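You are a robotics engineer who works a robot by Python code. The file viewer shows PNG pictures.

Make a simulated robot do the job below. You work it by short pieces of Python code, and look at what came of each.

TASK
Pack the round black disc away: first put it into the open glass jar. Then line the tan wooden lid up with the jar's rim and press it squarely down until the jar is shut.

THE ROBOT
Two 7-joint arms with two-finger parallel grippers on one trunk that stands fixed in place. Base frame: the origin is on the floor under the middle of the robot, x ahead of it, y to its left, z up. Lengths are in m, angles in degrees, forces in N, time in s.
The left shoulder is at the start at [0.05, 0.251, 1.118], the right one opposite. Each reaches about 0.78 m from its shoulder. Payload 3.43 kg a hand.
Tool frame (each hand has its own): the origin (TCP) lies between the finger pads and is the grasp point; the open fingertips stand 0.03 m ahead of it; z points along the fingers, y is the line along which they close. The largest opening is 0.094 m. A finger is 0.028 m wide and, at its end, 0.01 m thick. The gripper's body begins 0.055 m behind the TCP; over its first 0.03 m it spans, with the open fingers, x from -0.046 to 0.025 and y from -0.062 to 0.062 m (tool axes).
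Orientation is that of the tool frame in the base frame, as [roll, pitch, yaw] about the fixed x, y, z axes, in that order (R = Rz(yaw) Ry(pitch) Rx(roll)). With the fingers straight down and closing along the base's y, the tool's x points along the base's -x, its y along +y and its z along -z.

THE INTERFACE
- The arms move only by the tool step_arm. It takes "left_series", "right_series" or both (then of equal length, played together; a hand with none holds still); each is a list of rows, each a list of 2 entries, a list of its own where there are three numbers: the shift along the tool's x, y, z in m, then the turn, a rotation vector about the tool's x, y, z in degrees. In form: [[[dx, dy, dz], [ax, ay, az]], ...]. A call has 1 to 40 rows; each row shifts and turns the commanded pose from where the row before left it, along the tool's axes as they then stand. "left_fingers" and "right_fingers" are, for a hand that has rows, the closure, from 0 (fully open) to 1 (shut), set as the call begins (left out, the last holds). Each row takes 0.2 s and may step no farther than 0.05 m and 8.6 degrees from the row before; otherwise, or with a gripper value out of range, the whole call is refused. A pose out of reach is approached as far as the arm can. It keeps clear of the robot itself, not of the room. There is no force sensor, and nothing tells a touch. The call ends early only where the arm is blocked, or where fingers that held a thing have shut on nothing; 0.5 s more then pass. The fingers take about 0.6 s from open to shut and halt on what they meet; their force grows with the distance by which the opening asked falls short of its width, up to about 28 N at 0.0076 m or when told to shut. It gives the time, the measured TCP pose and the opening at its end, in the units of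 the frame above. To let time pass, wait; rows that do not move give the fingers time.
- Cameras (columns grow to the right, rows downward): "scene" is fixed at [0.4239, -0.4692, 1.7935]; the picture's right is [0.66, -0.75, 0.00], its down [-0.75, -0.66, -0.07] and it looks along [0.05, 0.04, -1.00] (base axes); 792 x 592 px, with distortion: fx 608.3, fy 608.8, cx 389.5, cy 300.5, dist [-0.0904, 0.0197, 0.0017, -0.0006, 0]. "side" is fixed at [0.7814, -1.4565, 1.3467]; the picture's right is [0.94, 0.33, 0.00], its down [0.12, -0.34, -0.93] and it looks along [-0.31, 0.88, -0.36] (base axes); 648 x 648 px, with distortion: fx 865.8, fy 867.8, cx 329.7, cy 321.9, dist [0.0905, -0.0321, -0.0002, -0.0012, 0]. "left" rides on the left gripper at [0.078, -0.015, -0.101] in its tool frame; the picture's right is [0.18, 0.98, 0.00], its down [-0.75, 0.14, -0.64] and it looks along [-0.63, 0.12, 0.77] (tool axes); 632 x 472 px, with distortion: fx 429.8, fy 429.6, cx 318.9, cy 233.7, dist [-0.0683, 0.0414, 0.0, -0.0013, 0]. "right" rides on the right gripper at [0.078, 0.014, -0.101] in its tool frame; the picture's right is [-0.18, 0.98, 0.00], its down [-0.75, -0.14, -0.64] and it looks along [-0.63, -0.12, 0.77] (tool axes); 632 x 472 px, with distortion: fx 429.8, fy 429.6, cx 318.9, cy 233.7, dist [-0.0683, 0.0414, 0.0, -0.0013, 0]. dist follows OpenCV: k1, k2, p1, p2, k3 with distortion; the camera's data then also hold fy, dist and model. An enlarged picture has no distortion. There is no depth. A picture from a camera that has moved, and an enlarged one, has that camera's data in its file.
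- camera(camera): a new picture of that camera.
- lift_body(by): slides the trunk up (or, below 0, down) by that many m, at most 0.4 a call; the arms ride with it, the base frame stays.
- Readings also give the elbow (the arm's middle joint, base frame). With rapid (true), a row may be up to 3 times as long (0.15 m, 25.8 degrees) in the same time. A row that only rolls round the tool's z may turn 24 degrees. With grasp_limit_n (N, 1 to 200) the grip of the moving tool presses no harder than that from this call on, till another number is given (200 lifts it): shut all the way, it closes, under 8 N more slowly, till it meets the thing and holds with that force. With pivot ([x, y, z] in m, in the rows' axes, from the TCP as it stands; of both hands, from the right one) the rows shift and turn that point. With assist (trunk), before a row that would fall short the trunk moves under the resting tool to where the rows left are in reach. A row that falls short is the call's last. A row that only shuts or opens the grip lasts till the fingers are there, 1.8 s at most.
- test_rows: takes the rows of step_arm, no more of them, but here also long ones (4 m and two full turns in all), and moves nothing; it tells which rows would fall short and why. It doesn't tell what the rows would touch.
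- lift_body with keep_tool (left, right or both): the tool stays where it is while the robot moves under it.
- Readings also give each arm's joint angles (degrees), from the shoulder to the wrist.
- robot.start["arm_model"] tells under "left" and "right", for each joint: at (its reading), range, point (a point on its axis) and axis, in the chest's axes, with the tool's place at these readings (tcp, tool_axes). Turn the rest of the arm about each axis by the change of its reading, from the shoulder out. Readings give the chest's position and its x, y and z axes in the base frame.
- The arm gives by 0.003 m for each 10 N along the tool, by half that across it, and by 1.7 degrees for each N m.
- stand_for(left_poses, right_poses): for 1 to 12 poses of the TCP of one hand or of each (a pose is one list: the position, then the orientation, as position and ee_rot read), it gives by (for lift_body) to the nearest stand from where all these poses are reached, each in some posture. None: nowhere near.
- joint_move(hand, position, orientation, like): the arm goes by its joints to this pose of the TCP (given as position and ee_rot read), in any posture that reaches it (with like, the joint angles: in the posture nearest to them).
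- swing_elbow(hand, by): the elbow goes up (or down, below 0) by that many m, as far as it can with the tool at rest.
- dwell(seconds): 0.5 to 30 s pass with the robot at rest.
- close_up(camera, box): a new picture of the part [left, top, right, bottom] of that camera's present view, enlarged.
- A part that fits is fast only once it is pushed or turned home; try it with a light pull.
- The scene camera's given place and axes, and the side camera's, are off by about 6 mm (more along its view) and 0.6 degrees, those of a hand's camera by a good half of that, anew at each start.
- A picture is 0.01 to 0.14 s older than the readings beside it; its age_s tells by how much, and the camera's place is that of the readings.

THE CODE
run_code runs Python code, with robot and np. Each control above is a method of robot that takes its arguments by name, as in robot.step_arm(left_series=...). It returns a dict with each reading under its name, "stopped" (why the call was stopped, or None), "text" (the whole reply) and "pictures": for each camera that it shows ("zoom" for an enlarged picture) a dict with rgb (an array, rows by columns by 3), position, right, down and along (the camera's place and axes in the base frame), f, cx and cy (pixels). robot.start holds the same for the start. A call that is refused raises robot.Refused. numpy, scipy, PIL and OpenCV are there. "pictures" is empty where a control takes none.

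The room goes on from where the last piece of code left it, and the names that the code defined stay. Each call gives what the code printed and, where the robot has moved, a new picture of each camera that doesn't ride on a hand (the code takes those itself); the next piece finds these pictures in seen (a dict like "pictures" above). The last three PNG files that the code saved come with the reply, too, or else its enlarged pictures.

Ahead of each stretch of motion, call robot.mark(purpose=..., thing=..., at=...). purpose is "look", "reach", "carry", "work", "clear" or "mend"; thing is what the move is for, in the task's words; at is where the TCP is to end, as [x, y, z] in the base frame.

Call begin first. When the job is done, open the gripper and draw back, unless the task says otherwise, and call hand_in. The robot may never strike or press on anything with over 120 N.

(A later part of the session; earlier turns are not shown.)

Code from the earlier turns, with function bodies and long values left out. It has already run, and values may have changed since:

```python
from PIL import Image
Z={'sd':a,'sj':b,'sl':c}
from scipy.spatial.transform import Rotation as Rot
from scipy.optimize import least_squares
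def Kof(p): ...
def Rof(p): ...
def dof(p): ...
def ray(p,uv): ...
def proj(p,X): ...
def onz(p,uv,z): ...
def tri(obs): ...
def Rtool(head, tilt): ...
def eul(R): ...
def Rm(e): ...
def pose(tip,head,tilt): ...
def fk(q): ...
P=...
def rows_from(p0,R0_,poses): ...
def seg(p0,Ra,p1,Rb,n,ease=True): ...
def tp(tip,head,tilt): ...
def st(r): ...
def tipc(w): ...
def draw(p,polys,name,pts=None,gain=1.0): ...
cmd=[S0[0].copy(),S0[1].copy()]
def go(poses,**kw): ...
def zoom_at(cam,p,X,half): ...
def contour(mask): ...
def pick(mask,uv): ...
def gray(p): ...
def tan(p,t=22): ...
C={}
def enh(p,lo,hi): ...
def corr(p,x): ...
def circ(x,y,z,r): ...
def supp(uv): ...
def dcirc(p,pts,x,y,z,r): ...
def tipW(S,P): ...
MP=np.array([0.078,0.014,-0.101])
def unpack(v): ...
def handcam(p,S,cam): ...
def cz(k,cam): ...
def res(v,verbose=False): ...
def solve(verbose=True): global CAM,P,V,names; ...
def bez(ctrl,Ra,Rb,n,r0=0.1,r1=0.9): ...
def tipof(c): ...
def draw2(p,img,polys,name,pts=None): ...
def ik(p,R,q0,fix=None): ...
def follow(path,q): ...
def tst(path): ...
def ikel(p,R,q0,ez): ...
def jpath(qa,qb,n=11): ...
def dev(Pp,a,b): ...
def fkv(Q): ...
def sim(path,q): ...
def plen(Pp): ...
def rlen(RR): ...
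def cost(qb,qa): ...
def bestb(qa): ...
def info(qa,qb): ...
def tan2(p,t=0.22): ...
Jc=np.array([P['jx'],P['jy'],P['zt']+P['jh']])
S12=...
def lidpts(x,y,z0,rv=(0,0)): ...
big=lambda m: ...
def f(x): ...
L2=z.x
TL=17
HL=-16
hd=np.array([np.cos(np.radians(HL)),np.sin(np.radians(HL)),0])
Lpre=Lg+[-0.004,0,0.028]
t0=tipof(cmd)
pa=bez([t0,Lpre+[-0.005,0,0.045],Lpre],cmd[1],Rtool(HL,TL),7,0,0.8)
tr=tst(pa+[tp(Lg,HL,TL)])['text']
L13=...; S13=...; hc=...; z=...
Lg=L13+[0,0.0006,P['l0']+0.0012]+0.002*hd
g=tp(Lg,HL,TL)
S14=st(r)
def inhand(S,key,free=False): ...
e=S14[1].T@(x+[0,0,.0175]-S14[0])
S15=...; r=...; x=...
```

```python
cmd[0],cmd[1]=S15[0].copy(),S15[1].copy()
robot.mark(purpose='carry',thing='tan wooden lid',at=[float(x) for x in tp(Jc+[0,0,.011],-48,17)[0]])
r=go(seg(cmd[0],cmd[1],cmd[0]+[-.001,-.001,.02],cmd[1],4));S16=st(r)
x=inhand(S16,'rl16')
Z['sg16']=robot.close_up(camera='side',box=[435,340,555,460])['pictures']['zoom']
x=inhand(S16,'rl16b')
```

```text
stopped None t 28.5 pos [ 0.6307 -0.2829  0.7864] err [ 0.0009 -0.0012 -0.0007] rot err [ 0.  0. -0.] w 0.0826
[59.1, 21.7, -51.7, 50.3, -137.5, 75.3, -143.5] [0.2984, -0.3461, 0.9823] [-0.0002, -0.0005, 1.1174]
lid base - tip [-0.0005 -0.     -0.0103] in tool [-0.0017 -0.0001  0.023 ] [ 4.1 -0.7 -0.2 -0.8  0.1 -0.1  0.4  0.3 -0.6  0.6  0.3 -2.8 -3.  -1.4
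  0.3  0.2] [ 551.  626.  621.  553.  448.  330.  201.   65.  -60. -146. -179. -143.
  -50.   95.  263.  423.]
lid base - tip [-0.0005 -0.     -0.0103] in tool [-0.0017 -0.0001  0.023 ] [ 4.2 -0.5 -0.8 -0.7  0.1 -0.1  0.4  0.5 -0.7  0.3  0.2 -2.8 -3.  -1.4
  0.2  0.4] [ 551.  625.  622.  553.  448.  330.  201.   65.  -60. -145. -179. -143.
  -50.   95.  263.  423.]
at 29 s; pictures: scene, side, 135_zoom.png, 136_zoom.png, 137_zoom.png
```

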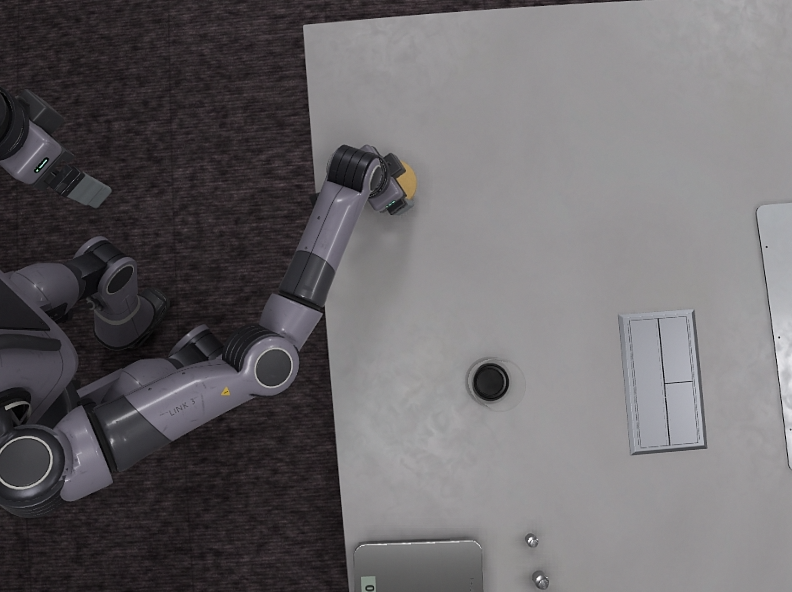

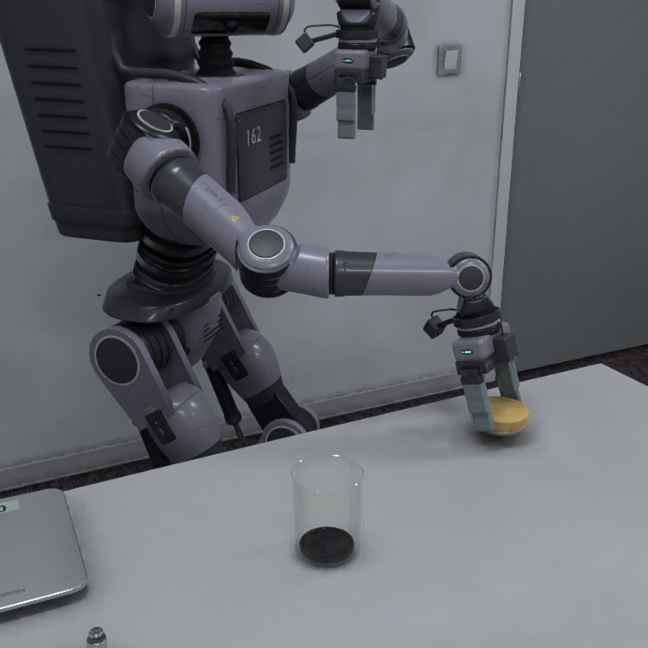

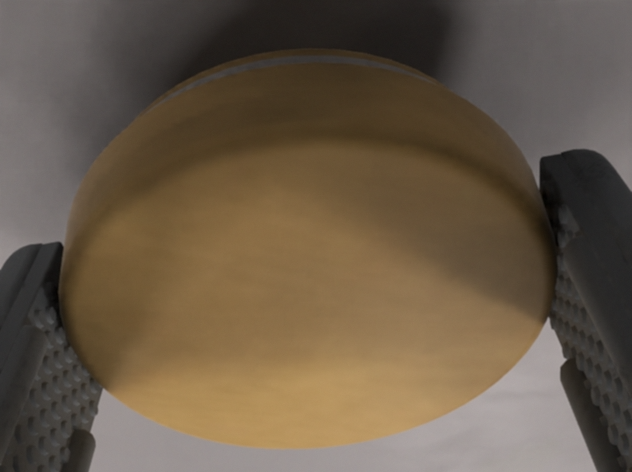

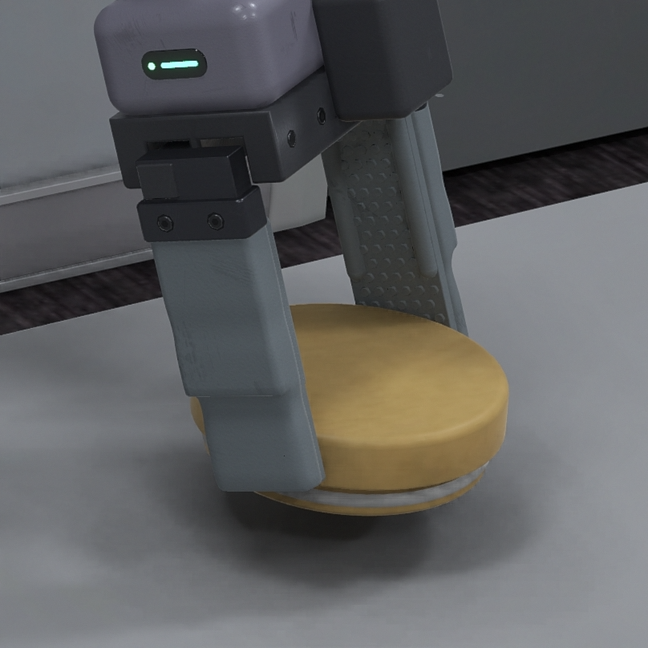

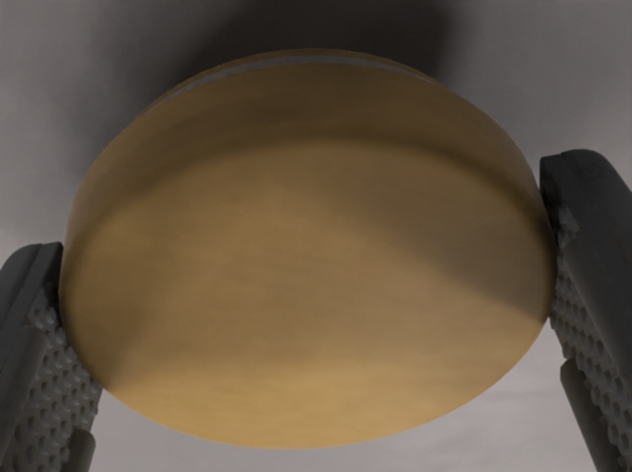

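```python
HJ=-48
t0=tipof(cmd)
Rj=Rot.from_euler('z',HJ-HL,degrees=True).as_matrix()@cmd[1]
hj=np.array([np.cos(np.radians(HJ)),np.sin(np.radians(HJ)),0])
end=Jc+0.0005*hj+[0,0,0.021]
pa=bez([t0,t0+[-.03,-.05,.10],end+[0.015,0.05,.08],end],cmd[1],Rj,20,0.05,0.9)
print(np.array([tipof(c) for c in pa])[10:])
tr=tst(pa+[(pa[-1][0]-[0,0,.04],Rj)])['text'];print(tr)
if 'every row is in reach' in tr:
    robot.mark(purpose='carry',thing='tan wooden lid',at=[float(x) for x in pa[-1][0]-[0,0,.01]])
    r=go(pa);S17=st(r)
    R17=robot.camera(camera='right')['pictures']['right']
    if r['stopped'] is None: x=inhand(S17,'rl17')
    Z['rj17']=robot.close_up(camera='right',box=[160,0,500,254])['pictures']['zoom'];Image.fromarray(enh(Z['rj17'],20,170)).save('c.png')
    Z['sg17']=robot.close_up(camera='side',box=[268,385,388,505])['pictures']['zoom'];Image.fromarray(enh(Z['sg17'],30,190)).save('a.png')
    Z['tg17']=robot.close_up(camera='scene',box=[446,344,546,424])['pictures']['zoom'];Image.fromarray(Z['tg17']['rgb']).save('b.png')
```

```text
[[ 0.553  -0.4772  0.878 ]
 [ 0.541  -0.5071  0.8839]
 [ 0.5297 -0.5359  0.887 ]
 [ 0.5193 -0.5627  0.8871]
 [ 0.5103 -0.5865  0.8841]
 [ 0.503  -0.6062  0.8782]
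 [ 0.4977 -0.621   0.8702]
 [ 0.4946 -0.6304  0.862 ]
 [ 0.493  -0.6352  0.8561]
 [ 0.4926 -0.6367  0.8539]]
every row is in reach
stopped None t 33.0 pos [ 0.4867 -0.631   0.8856] err [ 0.0002 -0.0008  0.0031] rot err [-0.1802  0.3516  0.082 ] w 0.0826
[51.0, 63.2, -36.0, 60.7, -123.4, 83.2, -143.7] [0.1717, -0.5108, 1.0393] [-0.0003, -0.0006, 1.1171]
lid base - tip [-0.0004  0.0004 -0.0102] in tool [-0.0016 -0.      0.0228] [ 3.  -0.9 -0.2  0.3  0.3 -0.5 -0.8  2.5 -1.5  1.7  0.6 -2.3 -3.2 -1.2
  0.4 -0.1] [ 553.  627.  622.  553.  448.  330.  202.   63.  -59. -147. -180. -145.
  -49.   94.  263.  424.]
at 33 s; pictures: scene, side, c.png, a.png, b.png
```

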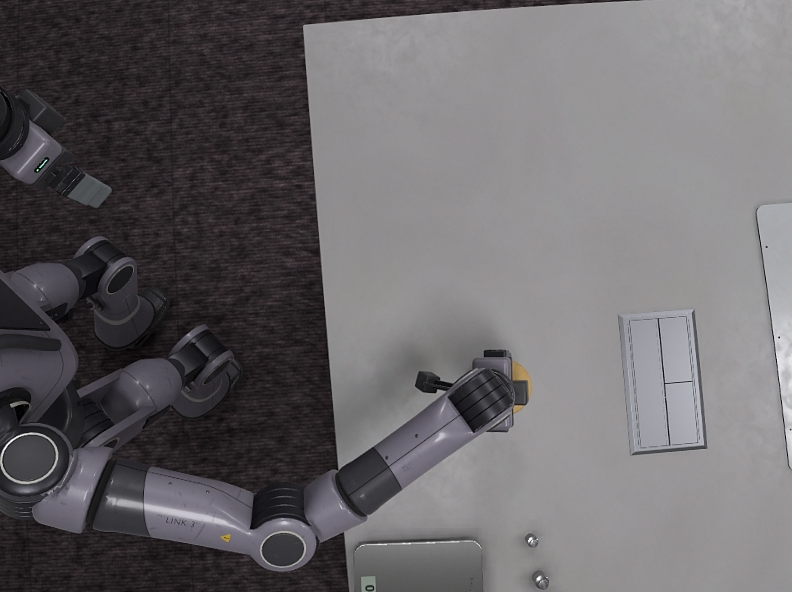

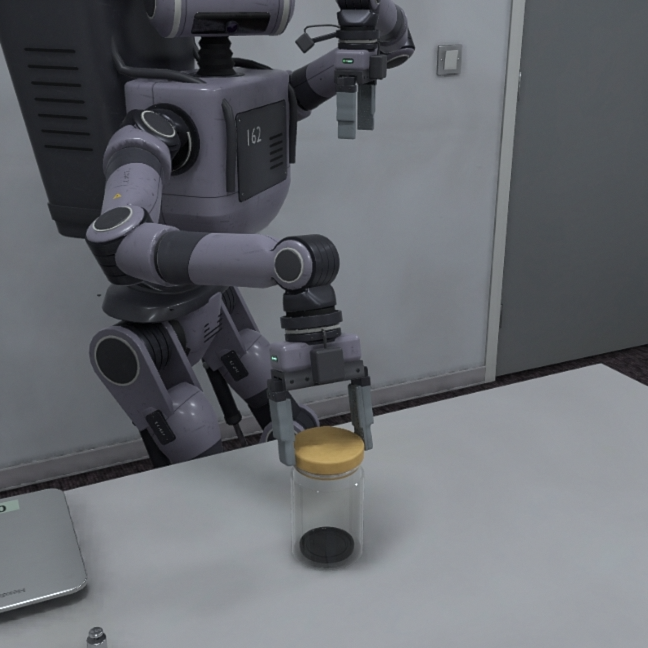

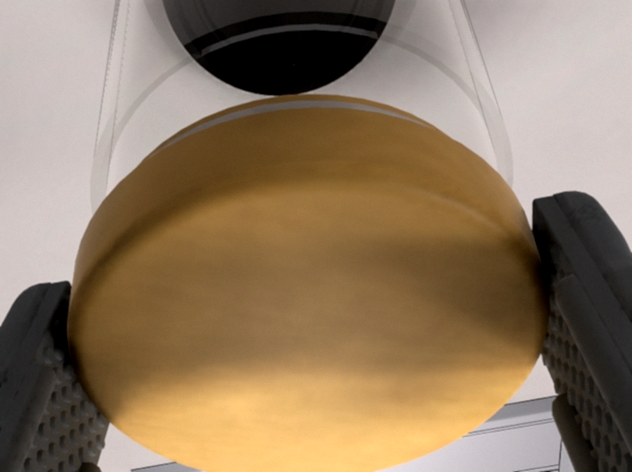

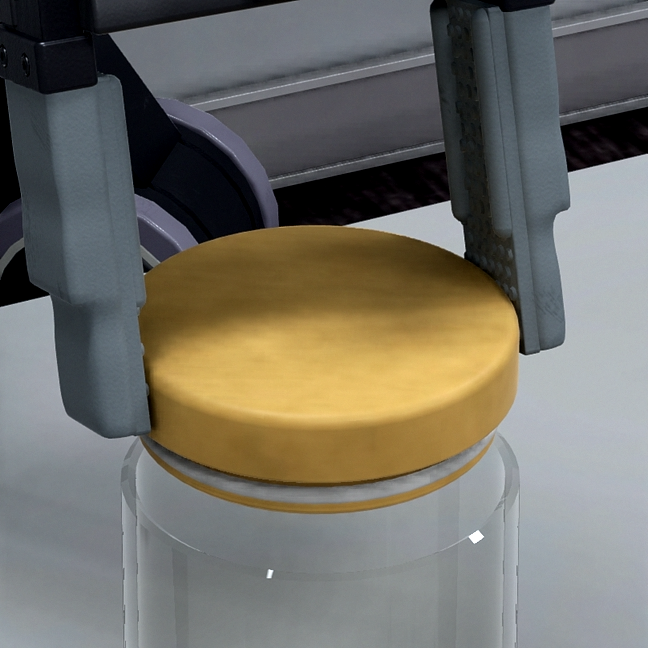

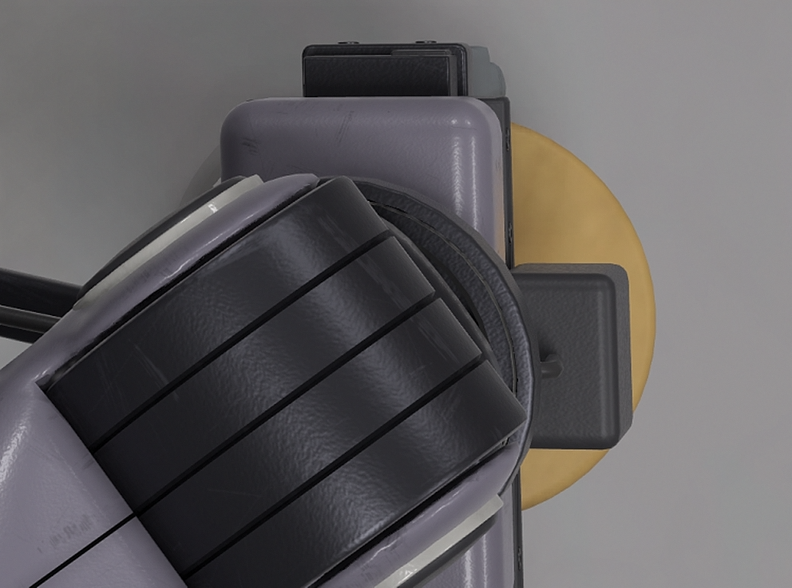

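```python
def dsil(p,M,pts):
    uv=proj(p,M);from scipy.spatial import ConvexHull
    E=ConvexHull(uv).equations;return (pts@E[:,:2].T+E[:,2]).max(1)
cs=pick(tan(Z['sg17'],18),(320,330));cs=cs[(cs[:,0]>158)&~((cs[:,0]>462)&(cs[:,1]<355))][::12]
ct=np.vstack([c.reshape(-1,2) for c in contour(tan(Z['tg17'],30))]).astype(float)
x0=np.r_[x,0,0]
ct=ct[np.abs(dsil(cz('tg17',CAM),lidpts(*x),ct))<8];ct=ct[(ct[:,0]>530)&~((ct[:,1]>400)&(ct[:,1]<455))][::12]
ch=C['rl17'];ch=ch[((ch[:,1]>392)|((ch[:,0]>500)&(ch[:,1]>325))|((ch[:,1]>115)&(ch[:,1]<235)&(ch[:,0]<160))|((ch[:,1]>100)&(ch[:,1]<150)&(ch[:,0]>460)))][::14]
rimp=[(91,195),(100,145),(150,82),(186,57),(388,24),(440,54),(490,108),(513,175)]
def f(v):
    M=lidpts(*v[:3],v[3:5]);S=(S17[0]+v[5:8],S17[1],0)
    return np.r_[dsil(cz('sg17',CAM),M,cs)+.3,dsil(cz('tg17',CAM),M,ct)+.3,(dsil(handcam(Z['rl17'],S,CAM),M,ch)+.3)/1.5,dcirc(handcam(Z['rj17'],S,CAM),rimp,*Jc,P['jr'])/2,v[5:8]/.0008]
z=least_squares(f,np.r_[x0,0,0,0],x_scale=.001,loss='soft_l1');LV=z.x
print(len(cs),len(ct),len(ch));print('base-jar',LV[:3]-Jc,'tilt',np.degrees(LV[3:5]),'hand',LV[5:],z.fun.round(1))
print(np.sqrt(np.diag(np.linalg.inv(z.jac.T@z.jac))))
Rl=Rot.from_rotvec([*LV[3:5],0]).as_matrix();plug=circ(0,0,.0005,P['pr'])@Rl.T+LV[:3];rim=circ(*Jc,P['jr'])
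draw2(cz('sg17',CAM),enh(Z['sg17'],30,190),[],'a.png',np.vstack([plug[::6],rim[::6]]))
draw2(handcam(Z['rj17'],(S17[0]+LV[5:],S17[1]),CAM),enh(Z['rj17'],20,170),[],'b.png',np.vstack([plug[::6],rim[::6]]))
```

```text
117 31 43
base-jar [-0.0006 -0.0006  0.0115] tilt [3.268  1.4818] hand [ 0.0003 -0.0012 -0.0045] [  0.5  -0.1   0.7  -1.1  -0.5   0.6   0.1   0.2   0.8   1.    1.    1.7
   1.6 -13.1 -14.2 -15.8 -15.6 -15.5 -16.6 -16.1 -16.  -16.4 -16.4 -16.8
 -16.8 -16.4 -16.6 -16.3 -16.7 -16.6 -17.  -17.  -16.5 -16.4 -16.8 -16.4
 -16.3 -15.3 -14.2 -12.7  -9.6  -4.5  -3.1  -1.8  -1.1  -0.5   0.    0.2
  -0.    0.3   0.    1.3   0.9   1.    0.5   1.4   0.7   1.4   0.5   1.
   1.    1.4   0.4   0.8   0.9   0.7   0.3  -1.   -1.9   5.6   7.    7.5
   8.8   8.8   9.3   9.5  10.   10.1  10.6  10.5  10.7  10.4  10.5  10.
  10.8  10.1   9.7   9.9   9.4   9.5   9.2   8.5   7.5   5.6   3.8   1.2
  -1.9  -8.8  -8.5  -5.9  -3.1  -0.8   0.9   0.5  -0.4   0.1  -0.2   0.1
  -0.8  -0.1   0.   -0.3  -0.2  -0.6   0.3  -0.3   0.5  -1.5  -1.1  -0.7
  -1.   -1.   -0.7   0.2   0.    0.   -0.2   0.3   0.5   0.5   0.1   0.5
   0.6   0.3   0.8   0.    0.1  -0.    0.7   0.5   0.4   0.6   0.4   0.7
   0.9   1.4   1.3   1.2   5.3   2.6   2.4   1.5   0.2  -0.5  -1.7  -2.5
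  -2.6  -1.4  -0.7  -0.3   0.2   0.7   1.    1.2   1.2   1.5   1.6   1.3
   1.4   1.7   1.8   1.4   1.4   1.    0.9   1.1   0.4   0.   -0.   -0.3
  -0.8  -1.4  -1.5  -2.2  -3.6  -3.9  -4.3   0.4   1.8   2.8   3.5  -1.7
  -0.8  -2.4  -2.7   2.4  -0.8  -2.8  -1.9   0.3  -1.5  -5.6]
[0.0001 0.0001 0.     0.0015 0.0025 0.0002 0.0002 0.0002]
at 33 s; pictures: a.png, b.png
```

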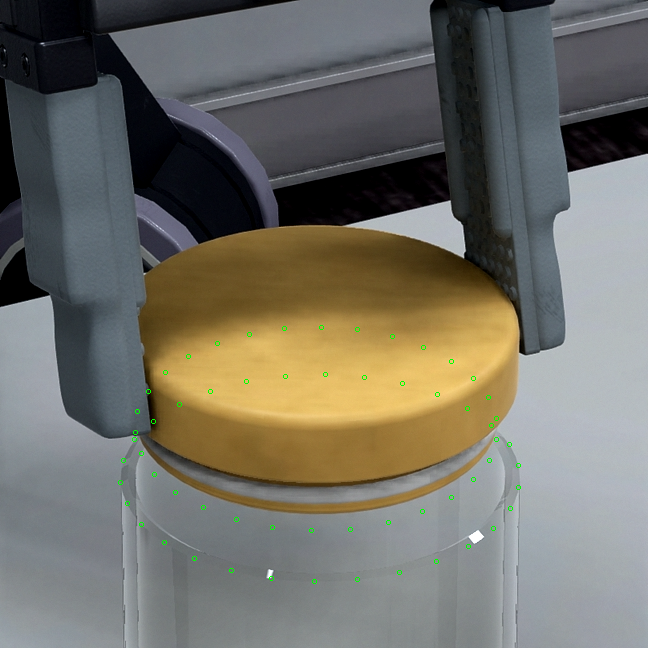

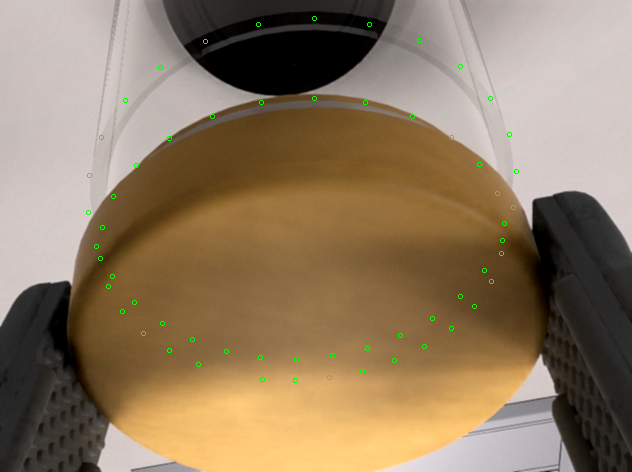

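```python
call=pick(tan(Z['sg17'],18),(320,330));call=call[(call[:,0]>158)&~((call[:,0]>462)&(call[:,1]<355))]
cs=call[(call[:,1]<405)][::12]
m=tan(Z['sg17'],18);capb=[];plb=[]
for u in range(190,470,14):
    col=m[400:530,u];d=np.where(np.diff(col.astype(int))==-1)[0]+400
    if len(d)>=2:capb.append((u,d[0]));plb.append((u,d[-1]))
capb=np.array(capb,float);plb=np.array(plb,float);print(capb[::4],plb[::4])
rimp=[(91,195),(150,82),(186,57),(388,24),(440,54),(490,108),(513,175),(310,12)]
def f(v):
    M=lidpts(*v[:3],v[3:5]);S=(S17[0]+v[5:8],S17[1],0);pl=circ(0,0,.0005,P['pr'])@Rot.from_rotvec([*v[3:5],0]).as_matrix().T+v[:3]
    sc=cz('sg17',CAM)
    return np.r_[dsil(sc,M,cs)+.3,(dsil(sc,M,capb)+.3)/2,(dsil(sc,pl,plb)+.5)/2,dsil(cz('tg17',CAM),M,ct)+.3,(dsil(handcam(Z['rl17'],S,CAM),M,ch)+.3)/1.5,dcirc(handcam(Z['rj17'],S,CAM),rimp,*Jc,P['jr'])/1.5,v[5:8]/.0008]
z=least_squares(f,np.r_[x0,0,0,0],x_scale=.001,loss='soft_l1');LV=z.x
print('base-jar',LV[:3]-Jc,'tilt',np.degrees(LV[3:5]),'hand',LV[5:],z.fun.round(1))
Rl=Rot.from_rotvec([*LV[3:5],0]).as_matrix();plug=circ(0,0,.0005,P['pr'])@Rl.T+LV[:3];rim=circ(*Jc,P['jr'])
draw2(cz('sg17',CAM),enh(Z['sg17'],30,190),[],'a.png',np.vstack([plug[::6],rim[::6]]))
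draw2(handcam(Z['rj17'],(S17[0]+LV[5:],S17[1]),CAM),enh(Z['rj17'],20,170),[],'b.png',np.vstack([plug[::6],rim[::6]]))
```

```text
[[190. 460.]
 [246. 479.]
 [302. 486.]
 [358. 484.]
 [414. 472.]] [[190. 485.]
 [246. 505.]
 [302. 513.]
 [358. 511.]
 [414. 498.]]
base-jar [-0.0004 -0.0008  0.0131] tilt [-0.0771  0.419 ] hand [-0.0006  0.0003 -0.0005] [ 1.3  0.6  1.3 -0.6 -0.1  0.7  0.  -0.2  0.  -0.1 -0.6 -0.3 -0.9 -2.
 -1.3  0.4  0.1 -2.4 -2.1 -1.  -1.1 -0.6 -0.6 -0.1 -0.2  0.1 -0.1  1.
  0.4  1.2 -0.1  0.2  0.4  0.6  1.   0.8  0.9  1.2  1.3  1.1  1.2  1.
  1.   0.8  0.4  0.3  0.1 -0.3 -0.8 -1.2 -0.9 -0.7 -0.8 -0.5 -0.7 -0.6
 -0.7 -0.4 -0.4 -0.6 -0.5 -0.7 -0.5 -0.6 -0.8 -0.7 -1.1 -1.2 -1.1 -1.2
 -0.5 -0.2  0.1 -0.3 -0.5 -0.2  0.5 -0.1 -0.2 -0.5 -0.   0.2  0.2 -0.2
  0.2  0.3  0.   0.5 -0.2 -0.1 -0.2  0.5  0.3  0.2  0.3  0.1  0.4  0.4
  0.8  0.5  0.2  1.6 -0.2  0.5  0.5  0.1  0.2 -0.3 -0.5 -0.2  0.2  0.2
  0.   0.1  0.2  0.2  0.1 -0.1  0.1 -0.  -0.4 -0.4  0.   0.1 -0.2 -0.1
 -0.3 -0.2  0.3 -0.2 -0.3  0.   0.1  0.  -0.1  0.3  0.2  0.1  0.3  0.3
 -0.2  0.  -0.2 -0.6  0.1 -4.2 -5.1  2.3 -0.8 -1.4  1.9  2.5 -0.8  0.4
 -0.6]
at 33 s; pictures: a.png, b.png
```

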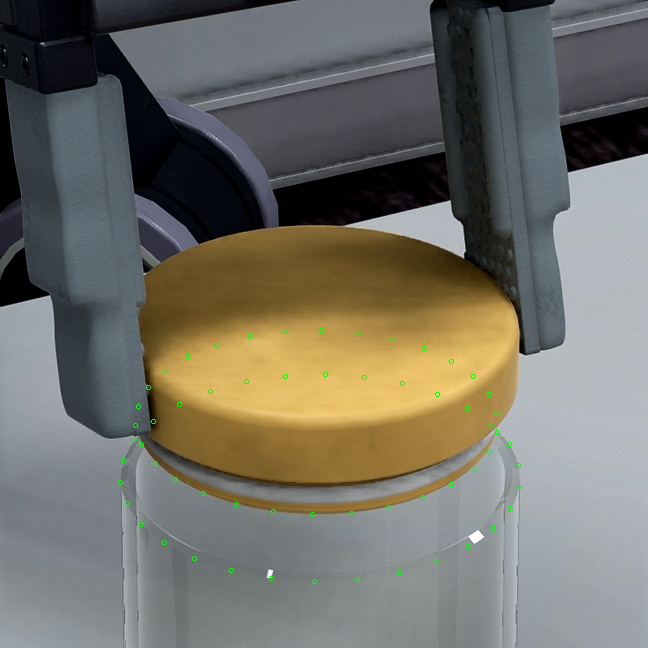

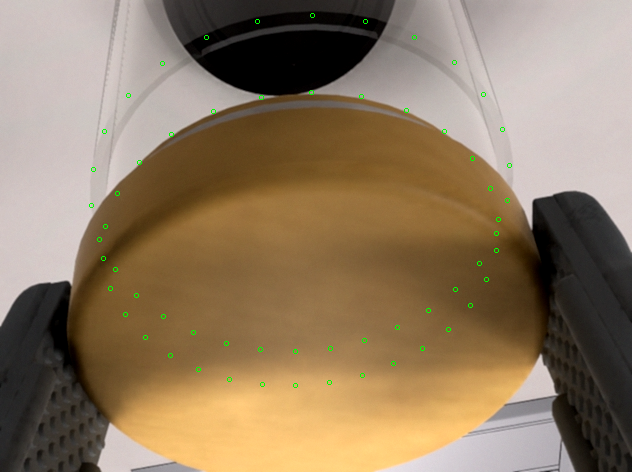

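```python
def lidfit(S,tag,guess,show=True):
    ks,kt='sg'+tag,'tg'+tag
    Z[ks]=robot.close_up(camera='side',box=[268,385,388,505])['pictures']['zoom']
    Z[kt]=robot.close_up(camera='scene',box=[446,344,546,424])['pictures']['zoom']
    sc,tc=cz(ks,CAM),cz(kt,CAM);M0=lidpts(*guess)
    call=pick(tan(Z[ks],18),(320,380));top=call[:,1].min()
    cs=call[(call[:,0]>160)&~((call[:,0]>455)&(call[:,1]<top+135))&(call[:,1]<top+175)][::10]
    m=tan(Z[ks],18);capb=[]
    for u in range(176,490,12):
        y0=int(top+170);d=np.where(np.diff(m[y0:y0+140,u].astype(int))==-1)[0]+y0
        if len(d):capb.append((u,d[0]-1.5))
    capb=np.array(capb,float)
    ct=np.vstack([c.reshape(-1,2) for c in contour(tan(Z[kt],30))]).astype(float)
    ct=ct[np.abs(dsil(tc,M0,ct))<14];ct=ct[(ct[:,0]>530)&~((ct[:,1]>385)&(ct[:,1]<455))][::12]
    def f(v):
        M=lidpts(*v[:3],v[3:5]);return np.r_[dsil(sc,M,cs)+.3,(dsil(sc,M,capb)+.3)/1.5,dsil(tc,M,ct)+.3]
    z=least_squares(f,np.r_[guess,0,0],x_scale=.001,loss='soft_l1')
    print('base-jar',z.x[:3]-Jc,'tilt',np.degrees(z.x[3:5]),'rms',np.sqrt(np.mean(z.fun**2)).round(2),'base-tip',z.x[:3]-tipof(S))
    Image.fromarray(enh(Z[ks],30,190)).save('a.png')
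    Z['rj'+tag]=robot.close_up(camera='right',box=[160,0,500,254])['pictures']['zoom'];Image.fromarray(enh(Z['rj'+tag],20,170)).save('b.png')
    return z.x
lv=lidfit(S17,'17c',LV[:3])
cmd[0],cmd[1]=S17[0].copy(),S17[1].copy()
Rn=Rot.from_rotvec([0,-0.3,0],degrees=True).as_matrix()@cmd[1]
tipn=tipof(cmd)+[0.0004,0.0008,-0.0115];g=(tipn-0.03*Rn[:,2],Rn)
robot.mark(purpose='carry',thing='tan wooden lid',at=[float(x) for x in g[0]])
r=go(seg(cmd[0],cmd[1],*g,4));S18=st(r)
lv=lidfit(S18,'18',Jc+[0,0,.0015])
```

```text
base-jar [-0.0004 -0.0008  0.0132] tilt [-0.1468  0.4261] rms 0.79 base-tip [-0.0007  0.0004 -0.0109]
stopped None t 34.0 pos [ 0.4869 -0.6313  0.8731] err [-0.     -0.0011 -0.001 ] rot err [ 0.4569 -0.0614 -0.1229] w 0.0826
[49.7, 63.0, -36.0, 60.2, -123.0, 81.4, -143.6] [0.1727, -0.5122, 1.0372] [-0.0003, -0.0005, 1.1171]
base-jar [0.0006 0.0005 0.0023] tilt [ 0.0497 -0.0075] rms 1.8 base-tip [-0.0001  0.0019 -0.0093]
at 34 s; pictures: scene, side, a.png, b.png
```

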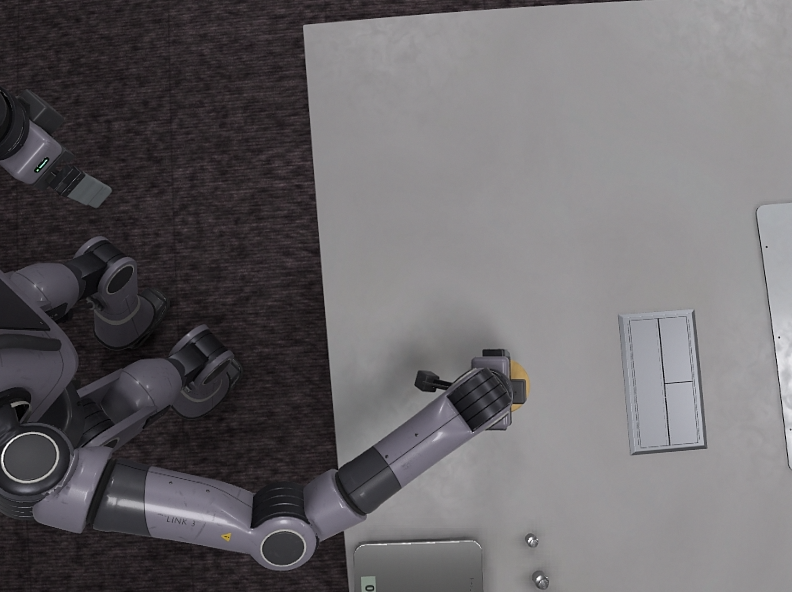

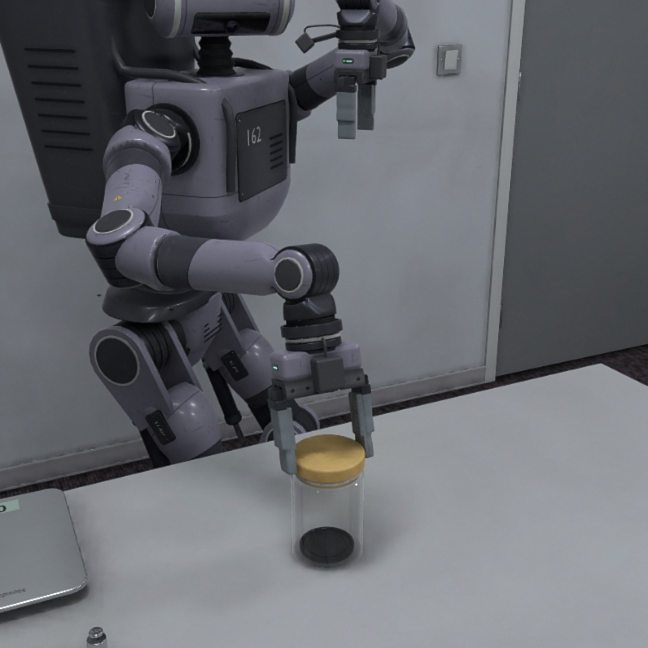

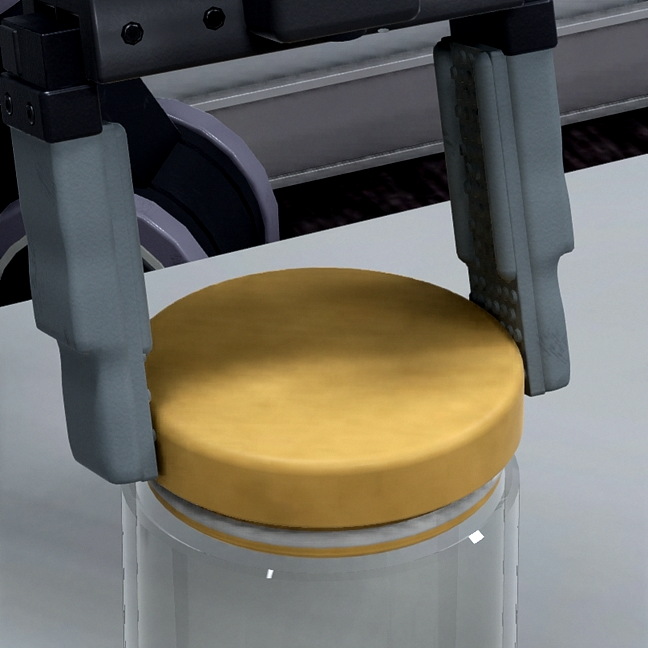

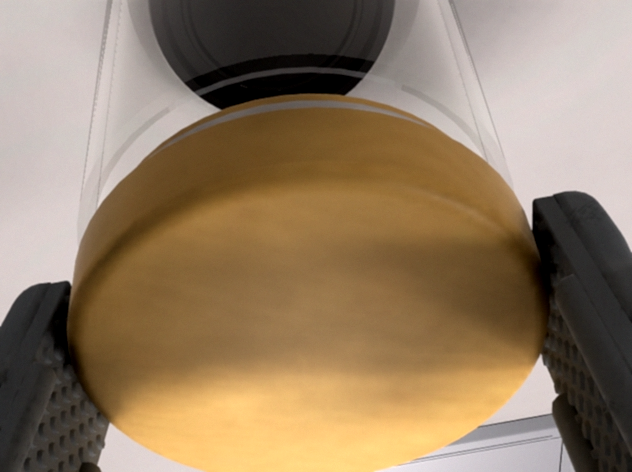

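```python
c0=cmd[0].copy();Rn=cmd[1].copy()
dz=[-.001,-.003,-.0055,-.0085,-.0115,-.014,-.0155]
pa=[(c0+[-0.0005,-0.0005,d],Rn) for d in dz]
robot.mark(purpose='work',thing='tan wooden lid',at=[float(x) for x in c0+[-.0005,-.0005,-.0123]])
r=go(pa);S19=st(r)
lv=lidfit(S19,'19',Jc+[0,0,-.008])
```

```text
stopped None t 35.6 pos [ 0.4865 -0.6307  0.8637] err [ 0.0001 -0.      0.0051] rot err [-0.0436 -0.2513 -0.1812] w 0.0827
[48.5, 62.7, -36.3, 59.7, -123.0, 79.5, -143.4] [0.1665, -0.5119, 1.0317] [-0.0006, 0.0006, 1.1193]
base-jar [ 0.0003 -0.0002 -0.0082] tilt [-0.2885 -0.1254] rms 0.75 base-tip [-0.0001  0.0008 -0.0104]
at 36 s; pictures: scene, side, a.png, b.png
```

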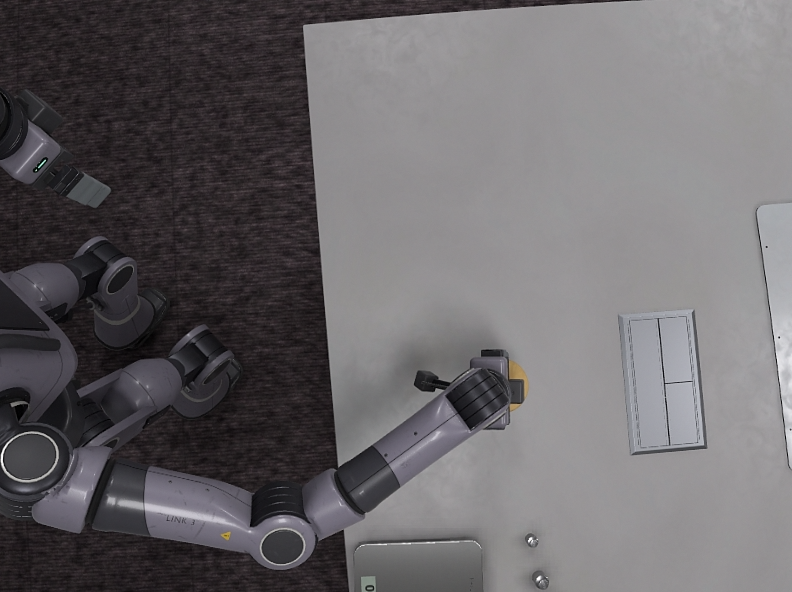

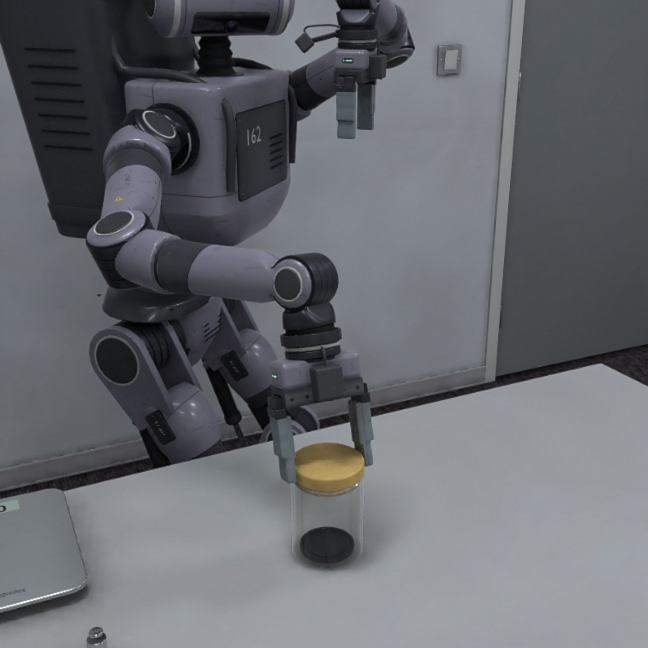

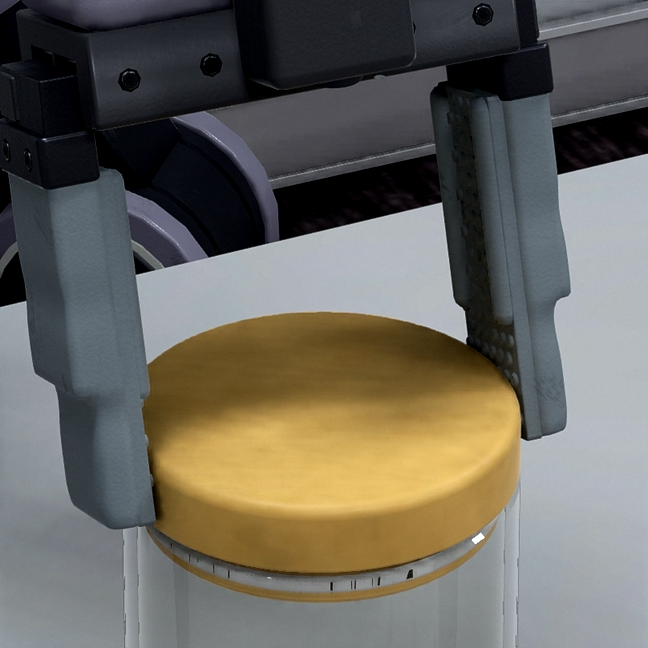

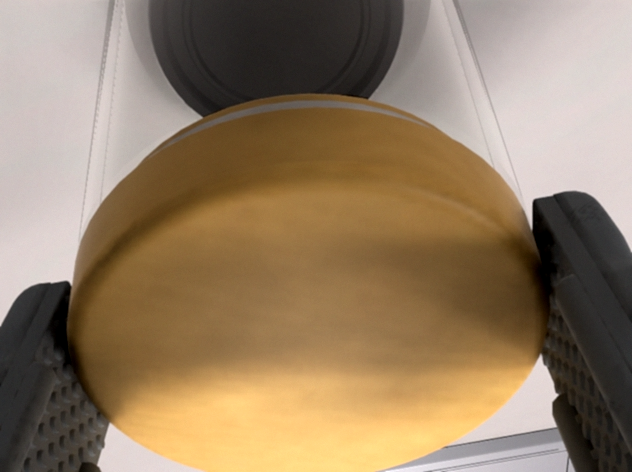

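```python
c1=cmd[0].copy()
pa=[(c1+[0,0,d],Rn) for d in(-.0015,-.0035,-.005,-.006)]
robot.mark(purpose='work',thing='tan wooden lid',at=[float(x) for x in c0+[-.0005,-.0005,-.0123]])
r=go(pa);S20=st(r)
lv=lidfit(S20,'20',Jc+[0,0,-.009])
Z['sz20']=robot.close_up(camera='side',box=[280,440,380,510])['pictures']['zoom'];Image.fromarray(enh(Z['sz20'],30,190)).resize((1100,1100),Image.LANCZOS).save('c.png')
```

```text
stopped None t 36.5 pos [ 0.4864 -0.6306  0.8634] err [-0.      0.0001  0.0108] rot err [-0.2681 -0.4506 -0.2807] w 0.0827
[48.3, 62.7, -36.3, 59.8, -123.1, 79.1, -143.3] [0.1679, -0.5092, 1.0347] [-0.0023, 0.0028, 1.1175]
base-jar [ 0.0004 -0.0003 -0.0084] tilt [-0.4852 -0.4946] rms 0.67 base-tip [-0.      0.0007 -0.0104]
at 37 s; pictures: scene, side, a.png, b.png, c.png
```

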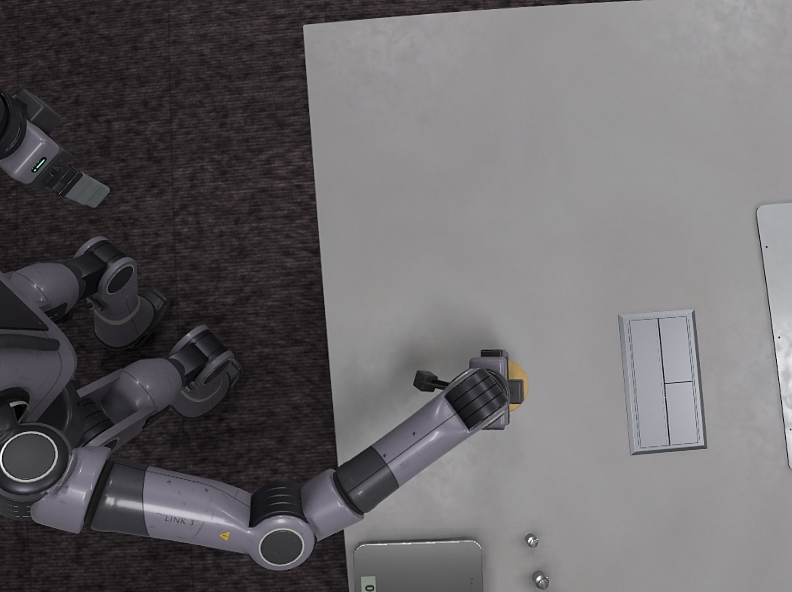

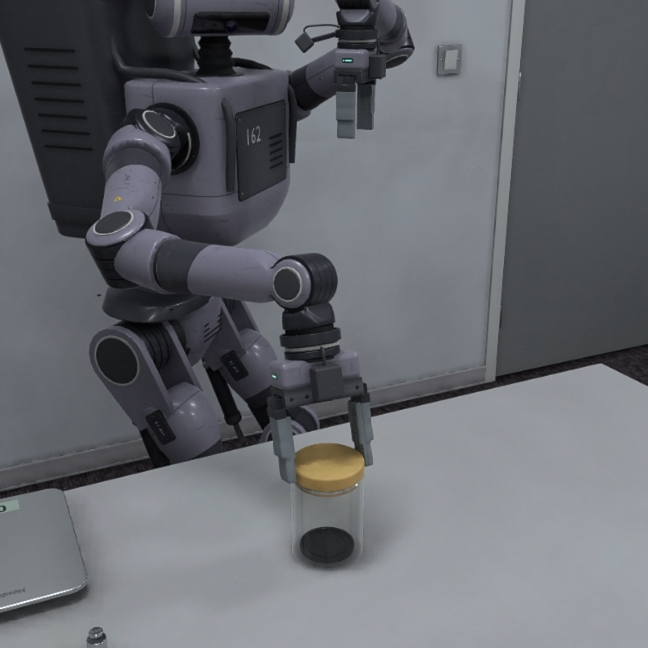

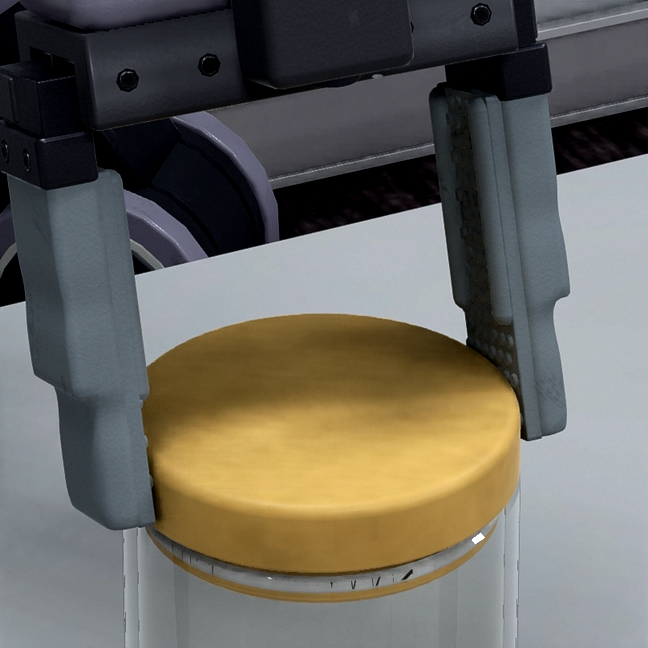

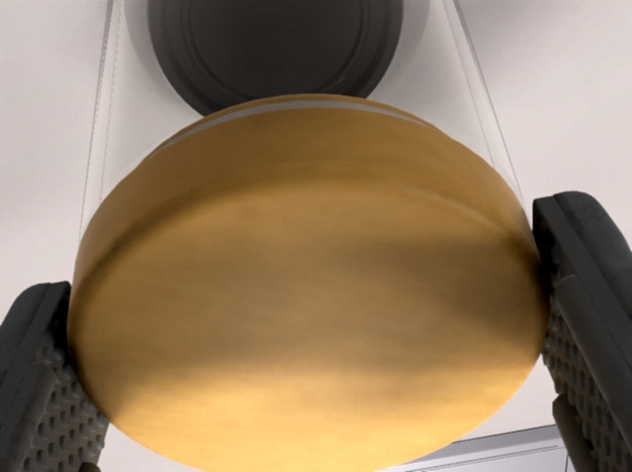

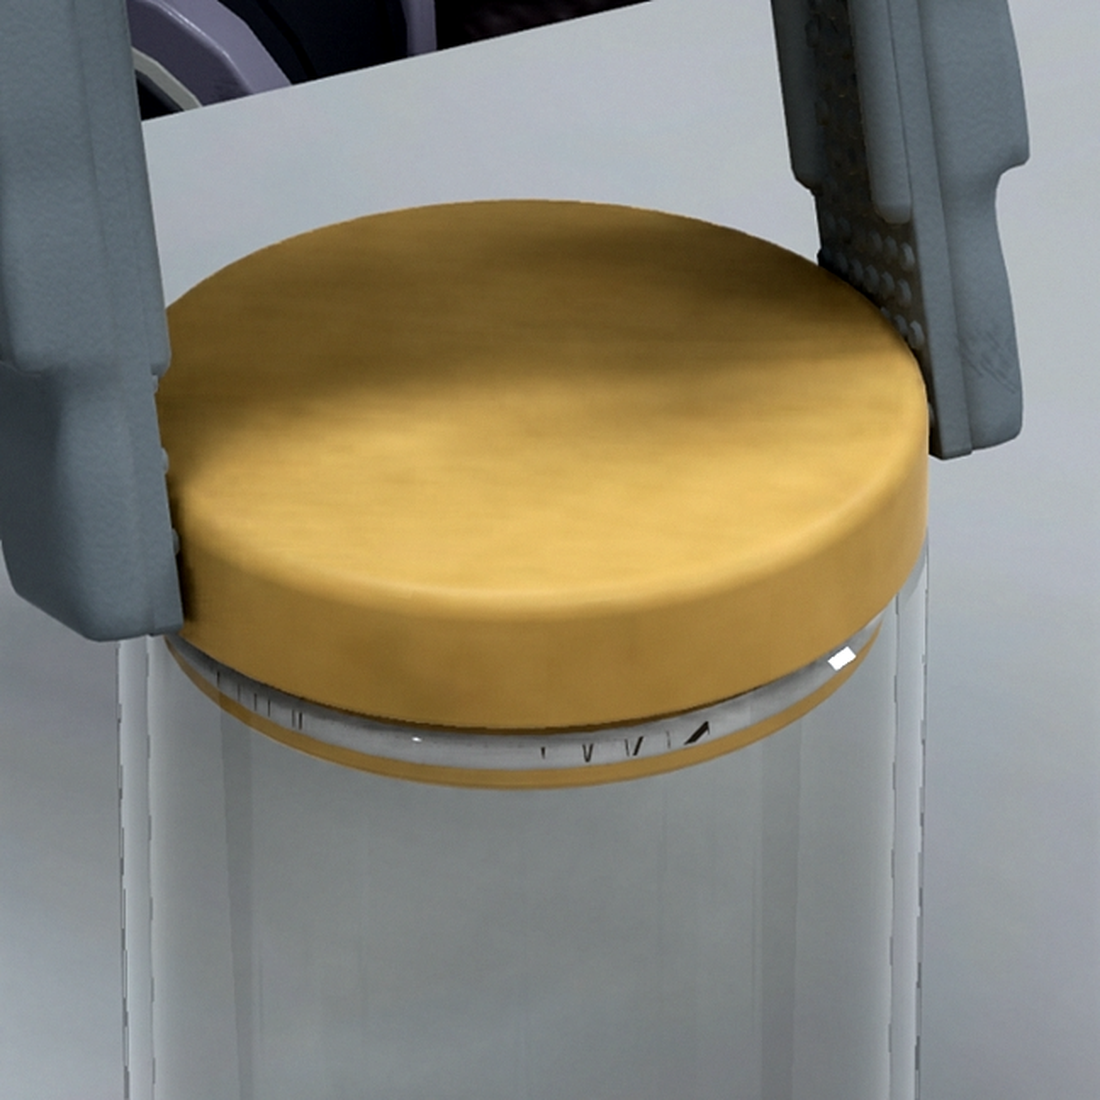

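```python
c2=cmd[0].copy()
robot.mark(purpose='work',thing='tan wooden lid',at=[float(x) for x in S20[0]+[0,0,.0045]])
r=go([(c2+[0,0,d],Rn) for d in(.003,.0075,.0103)]);S21=st(r)
lv=lidfit(S21,'21',Jc+[0,0,-.009])
c3=cmd[0].copy()
r=go([(c3+[0,0,d],Rn) for d in(0,0,0,.002,.0047)],right_fingers=0.02);S22=st(r)
lv=lidfit(S22,'22',Jc+[0,0,-.009])
Z['sz22']=robot.close_up(camera='side',box=[280,440,380,510])['pictures']['zoom'];Image.fromarray(enh(Z['sz22'],30,190)).resize((1100,1100),Image.LANCZOS).save('c.png')
```

```text
stopped None t 37.6 pos [ 0.4867 -0.6307  0.8635] err [ 0.0003 -0.      0.0006] rot err [ 0.1056 -0.1183 -0.2814] w 0.0831
[48.8, 62.7, -36.5, 59.6, -122.9, 79.8, -143.4] [0.1705, -0.5125, 1.0334] [-0.0003, -0.0004, 1.1178]
base-jar [ 0.0003 -0.0001 -0.0084] tilt [-0.1225 -0.1636] rms 2.07 base-tip [-0.0002  0.0009 -0.0104]
stopped None t 39.2 pos [ 0.4876 -0.6293  0.8677] err [0.0012 0.0014 0.0001] rot err [ 0.1056 -0.1183 -0.2814] w 0.0922
[49.1, 62.9, -36.5, 60.0, -122.8, 80.3, -143.2] [0.1687, -0.5112, 1.035] [0.0, -0.0007, 1.1178]
base-jar [ 0.0003 -0.0001 -0.0086] tilt [-0.3137  0.0494] rms 2.02 base-tip [-0.0011 -0.0006 -0.0148]
at 39 s; pictures: scene, side, a.png, b.png, c.png
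```

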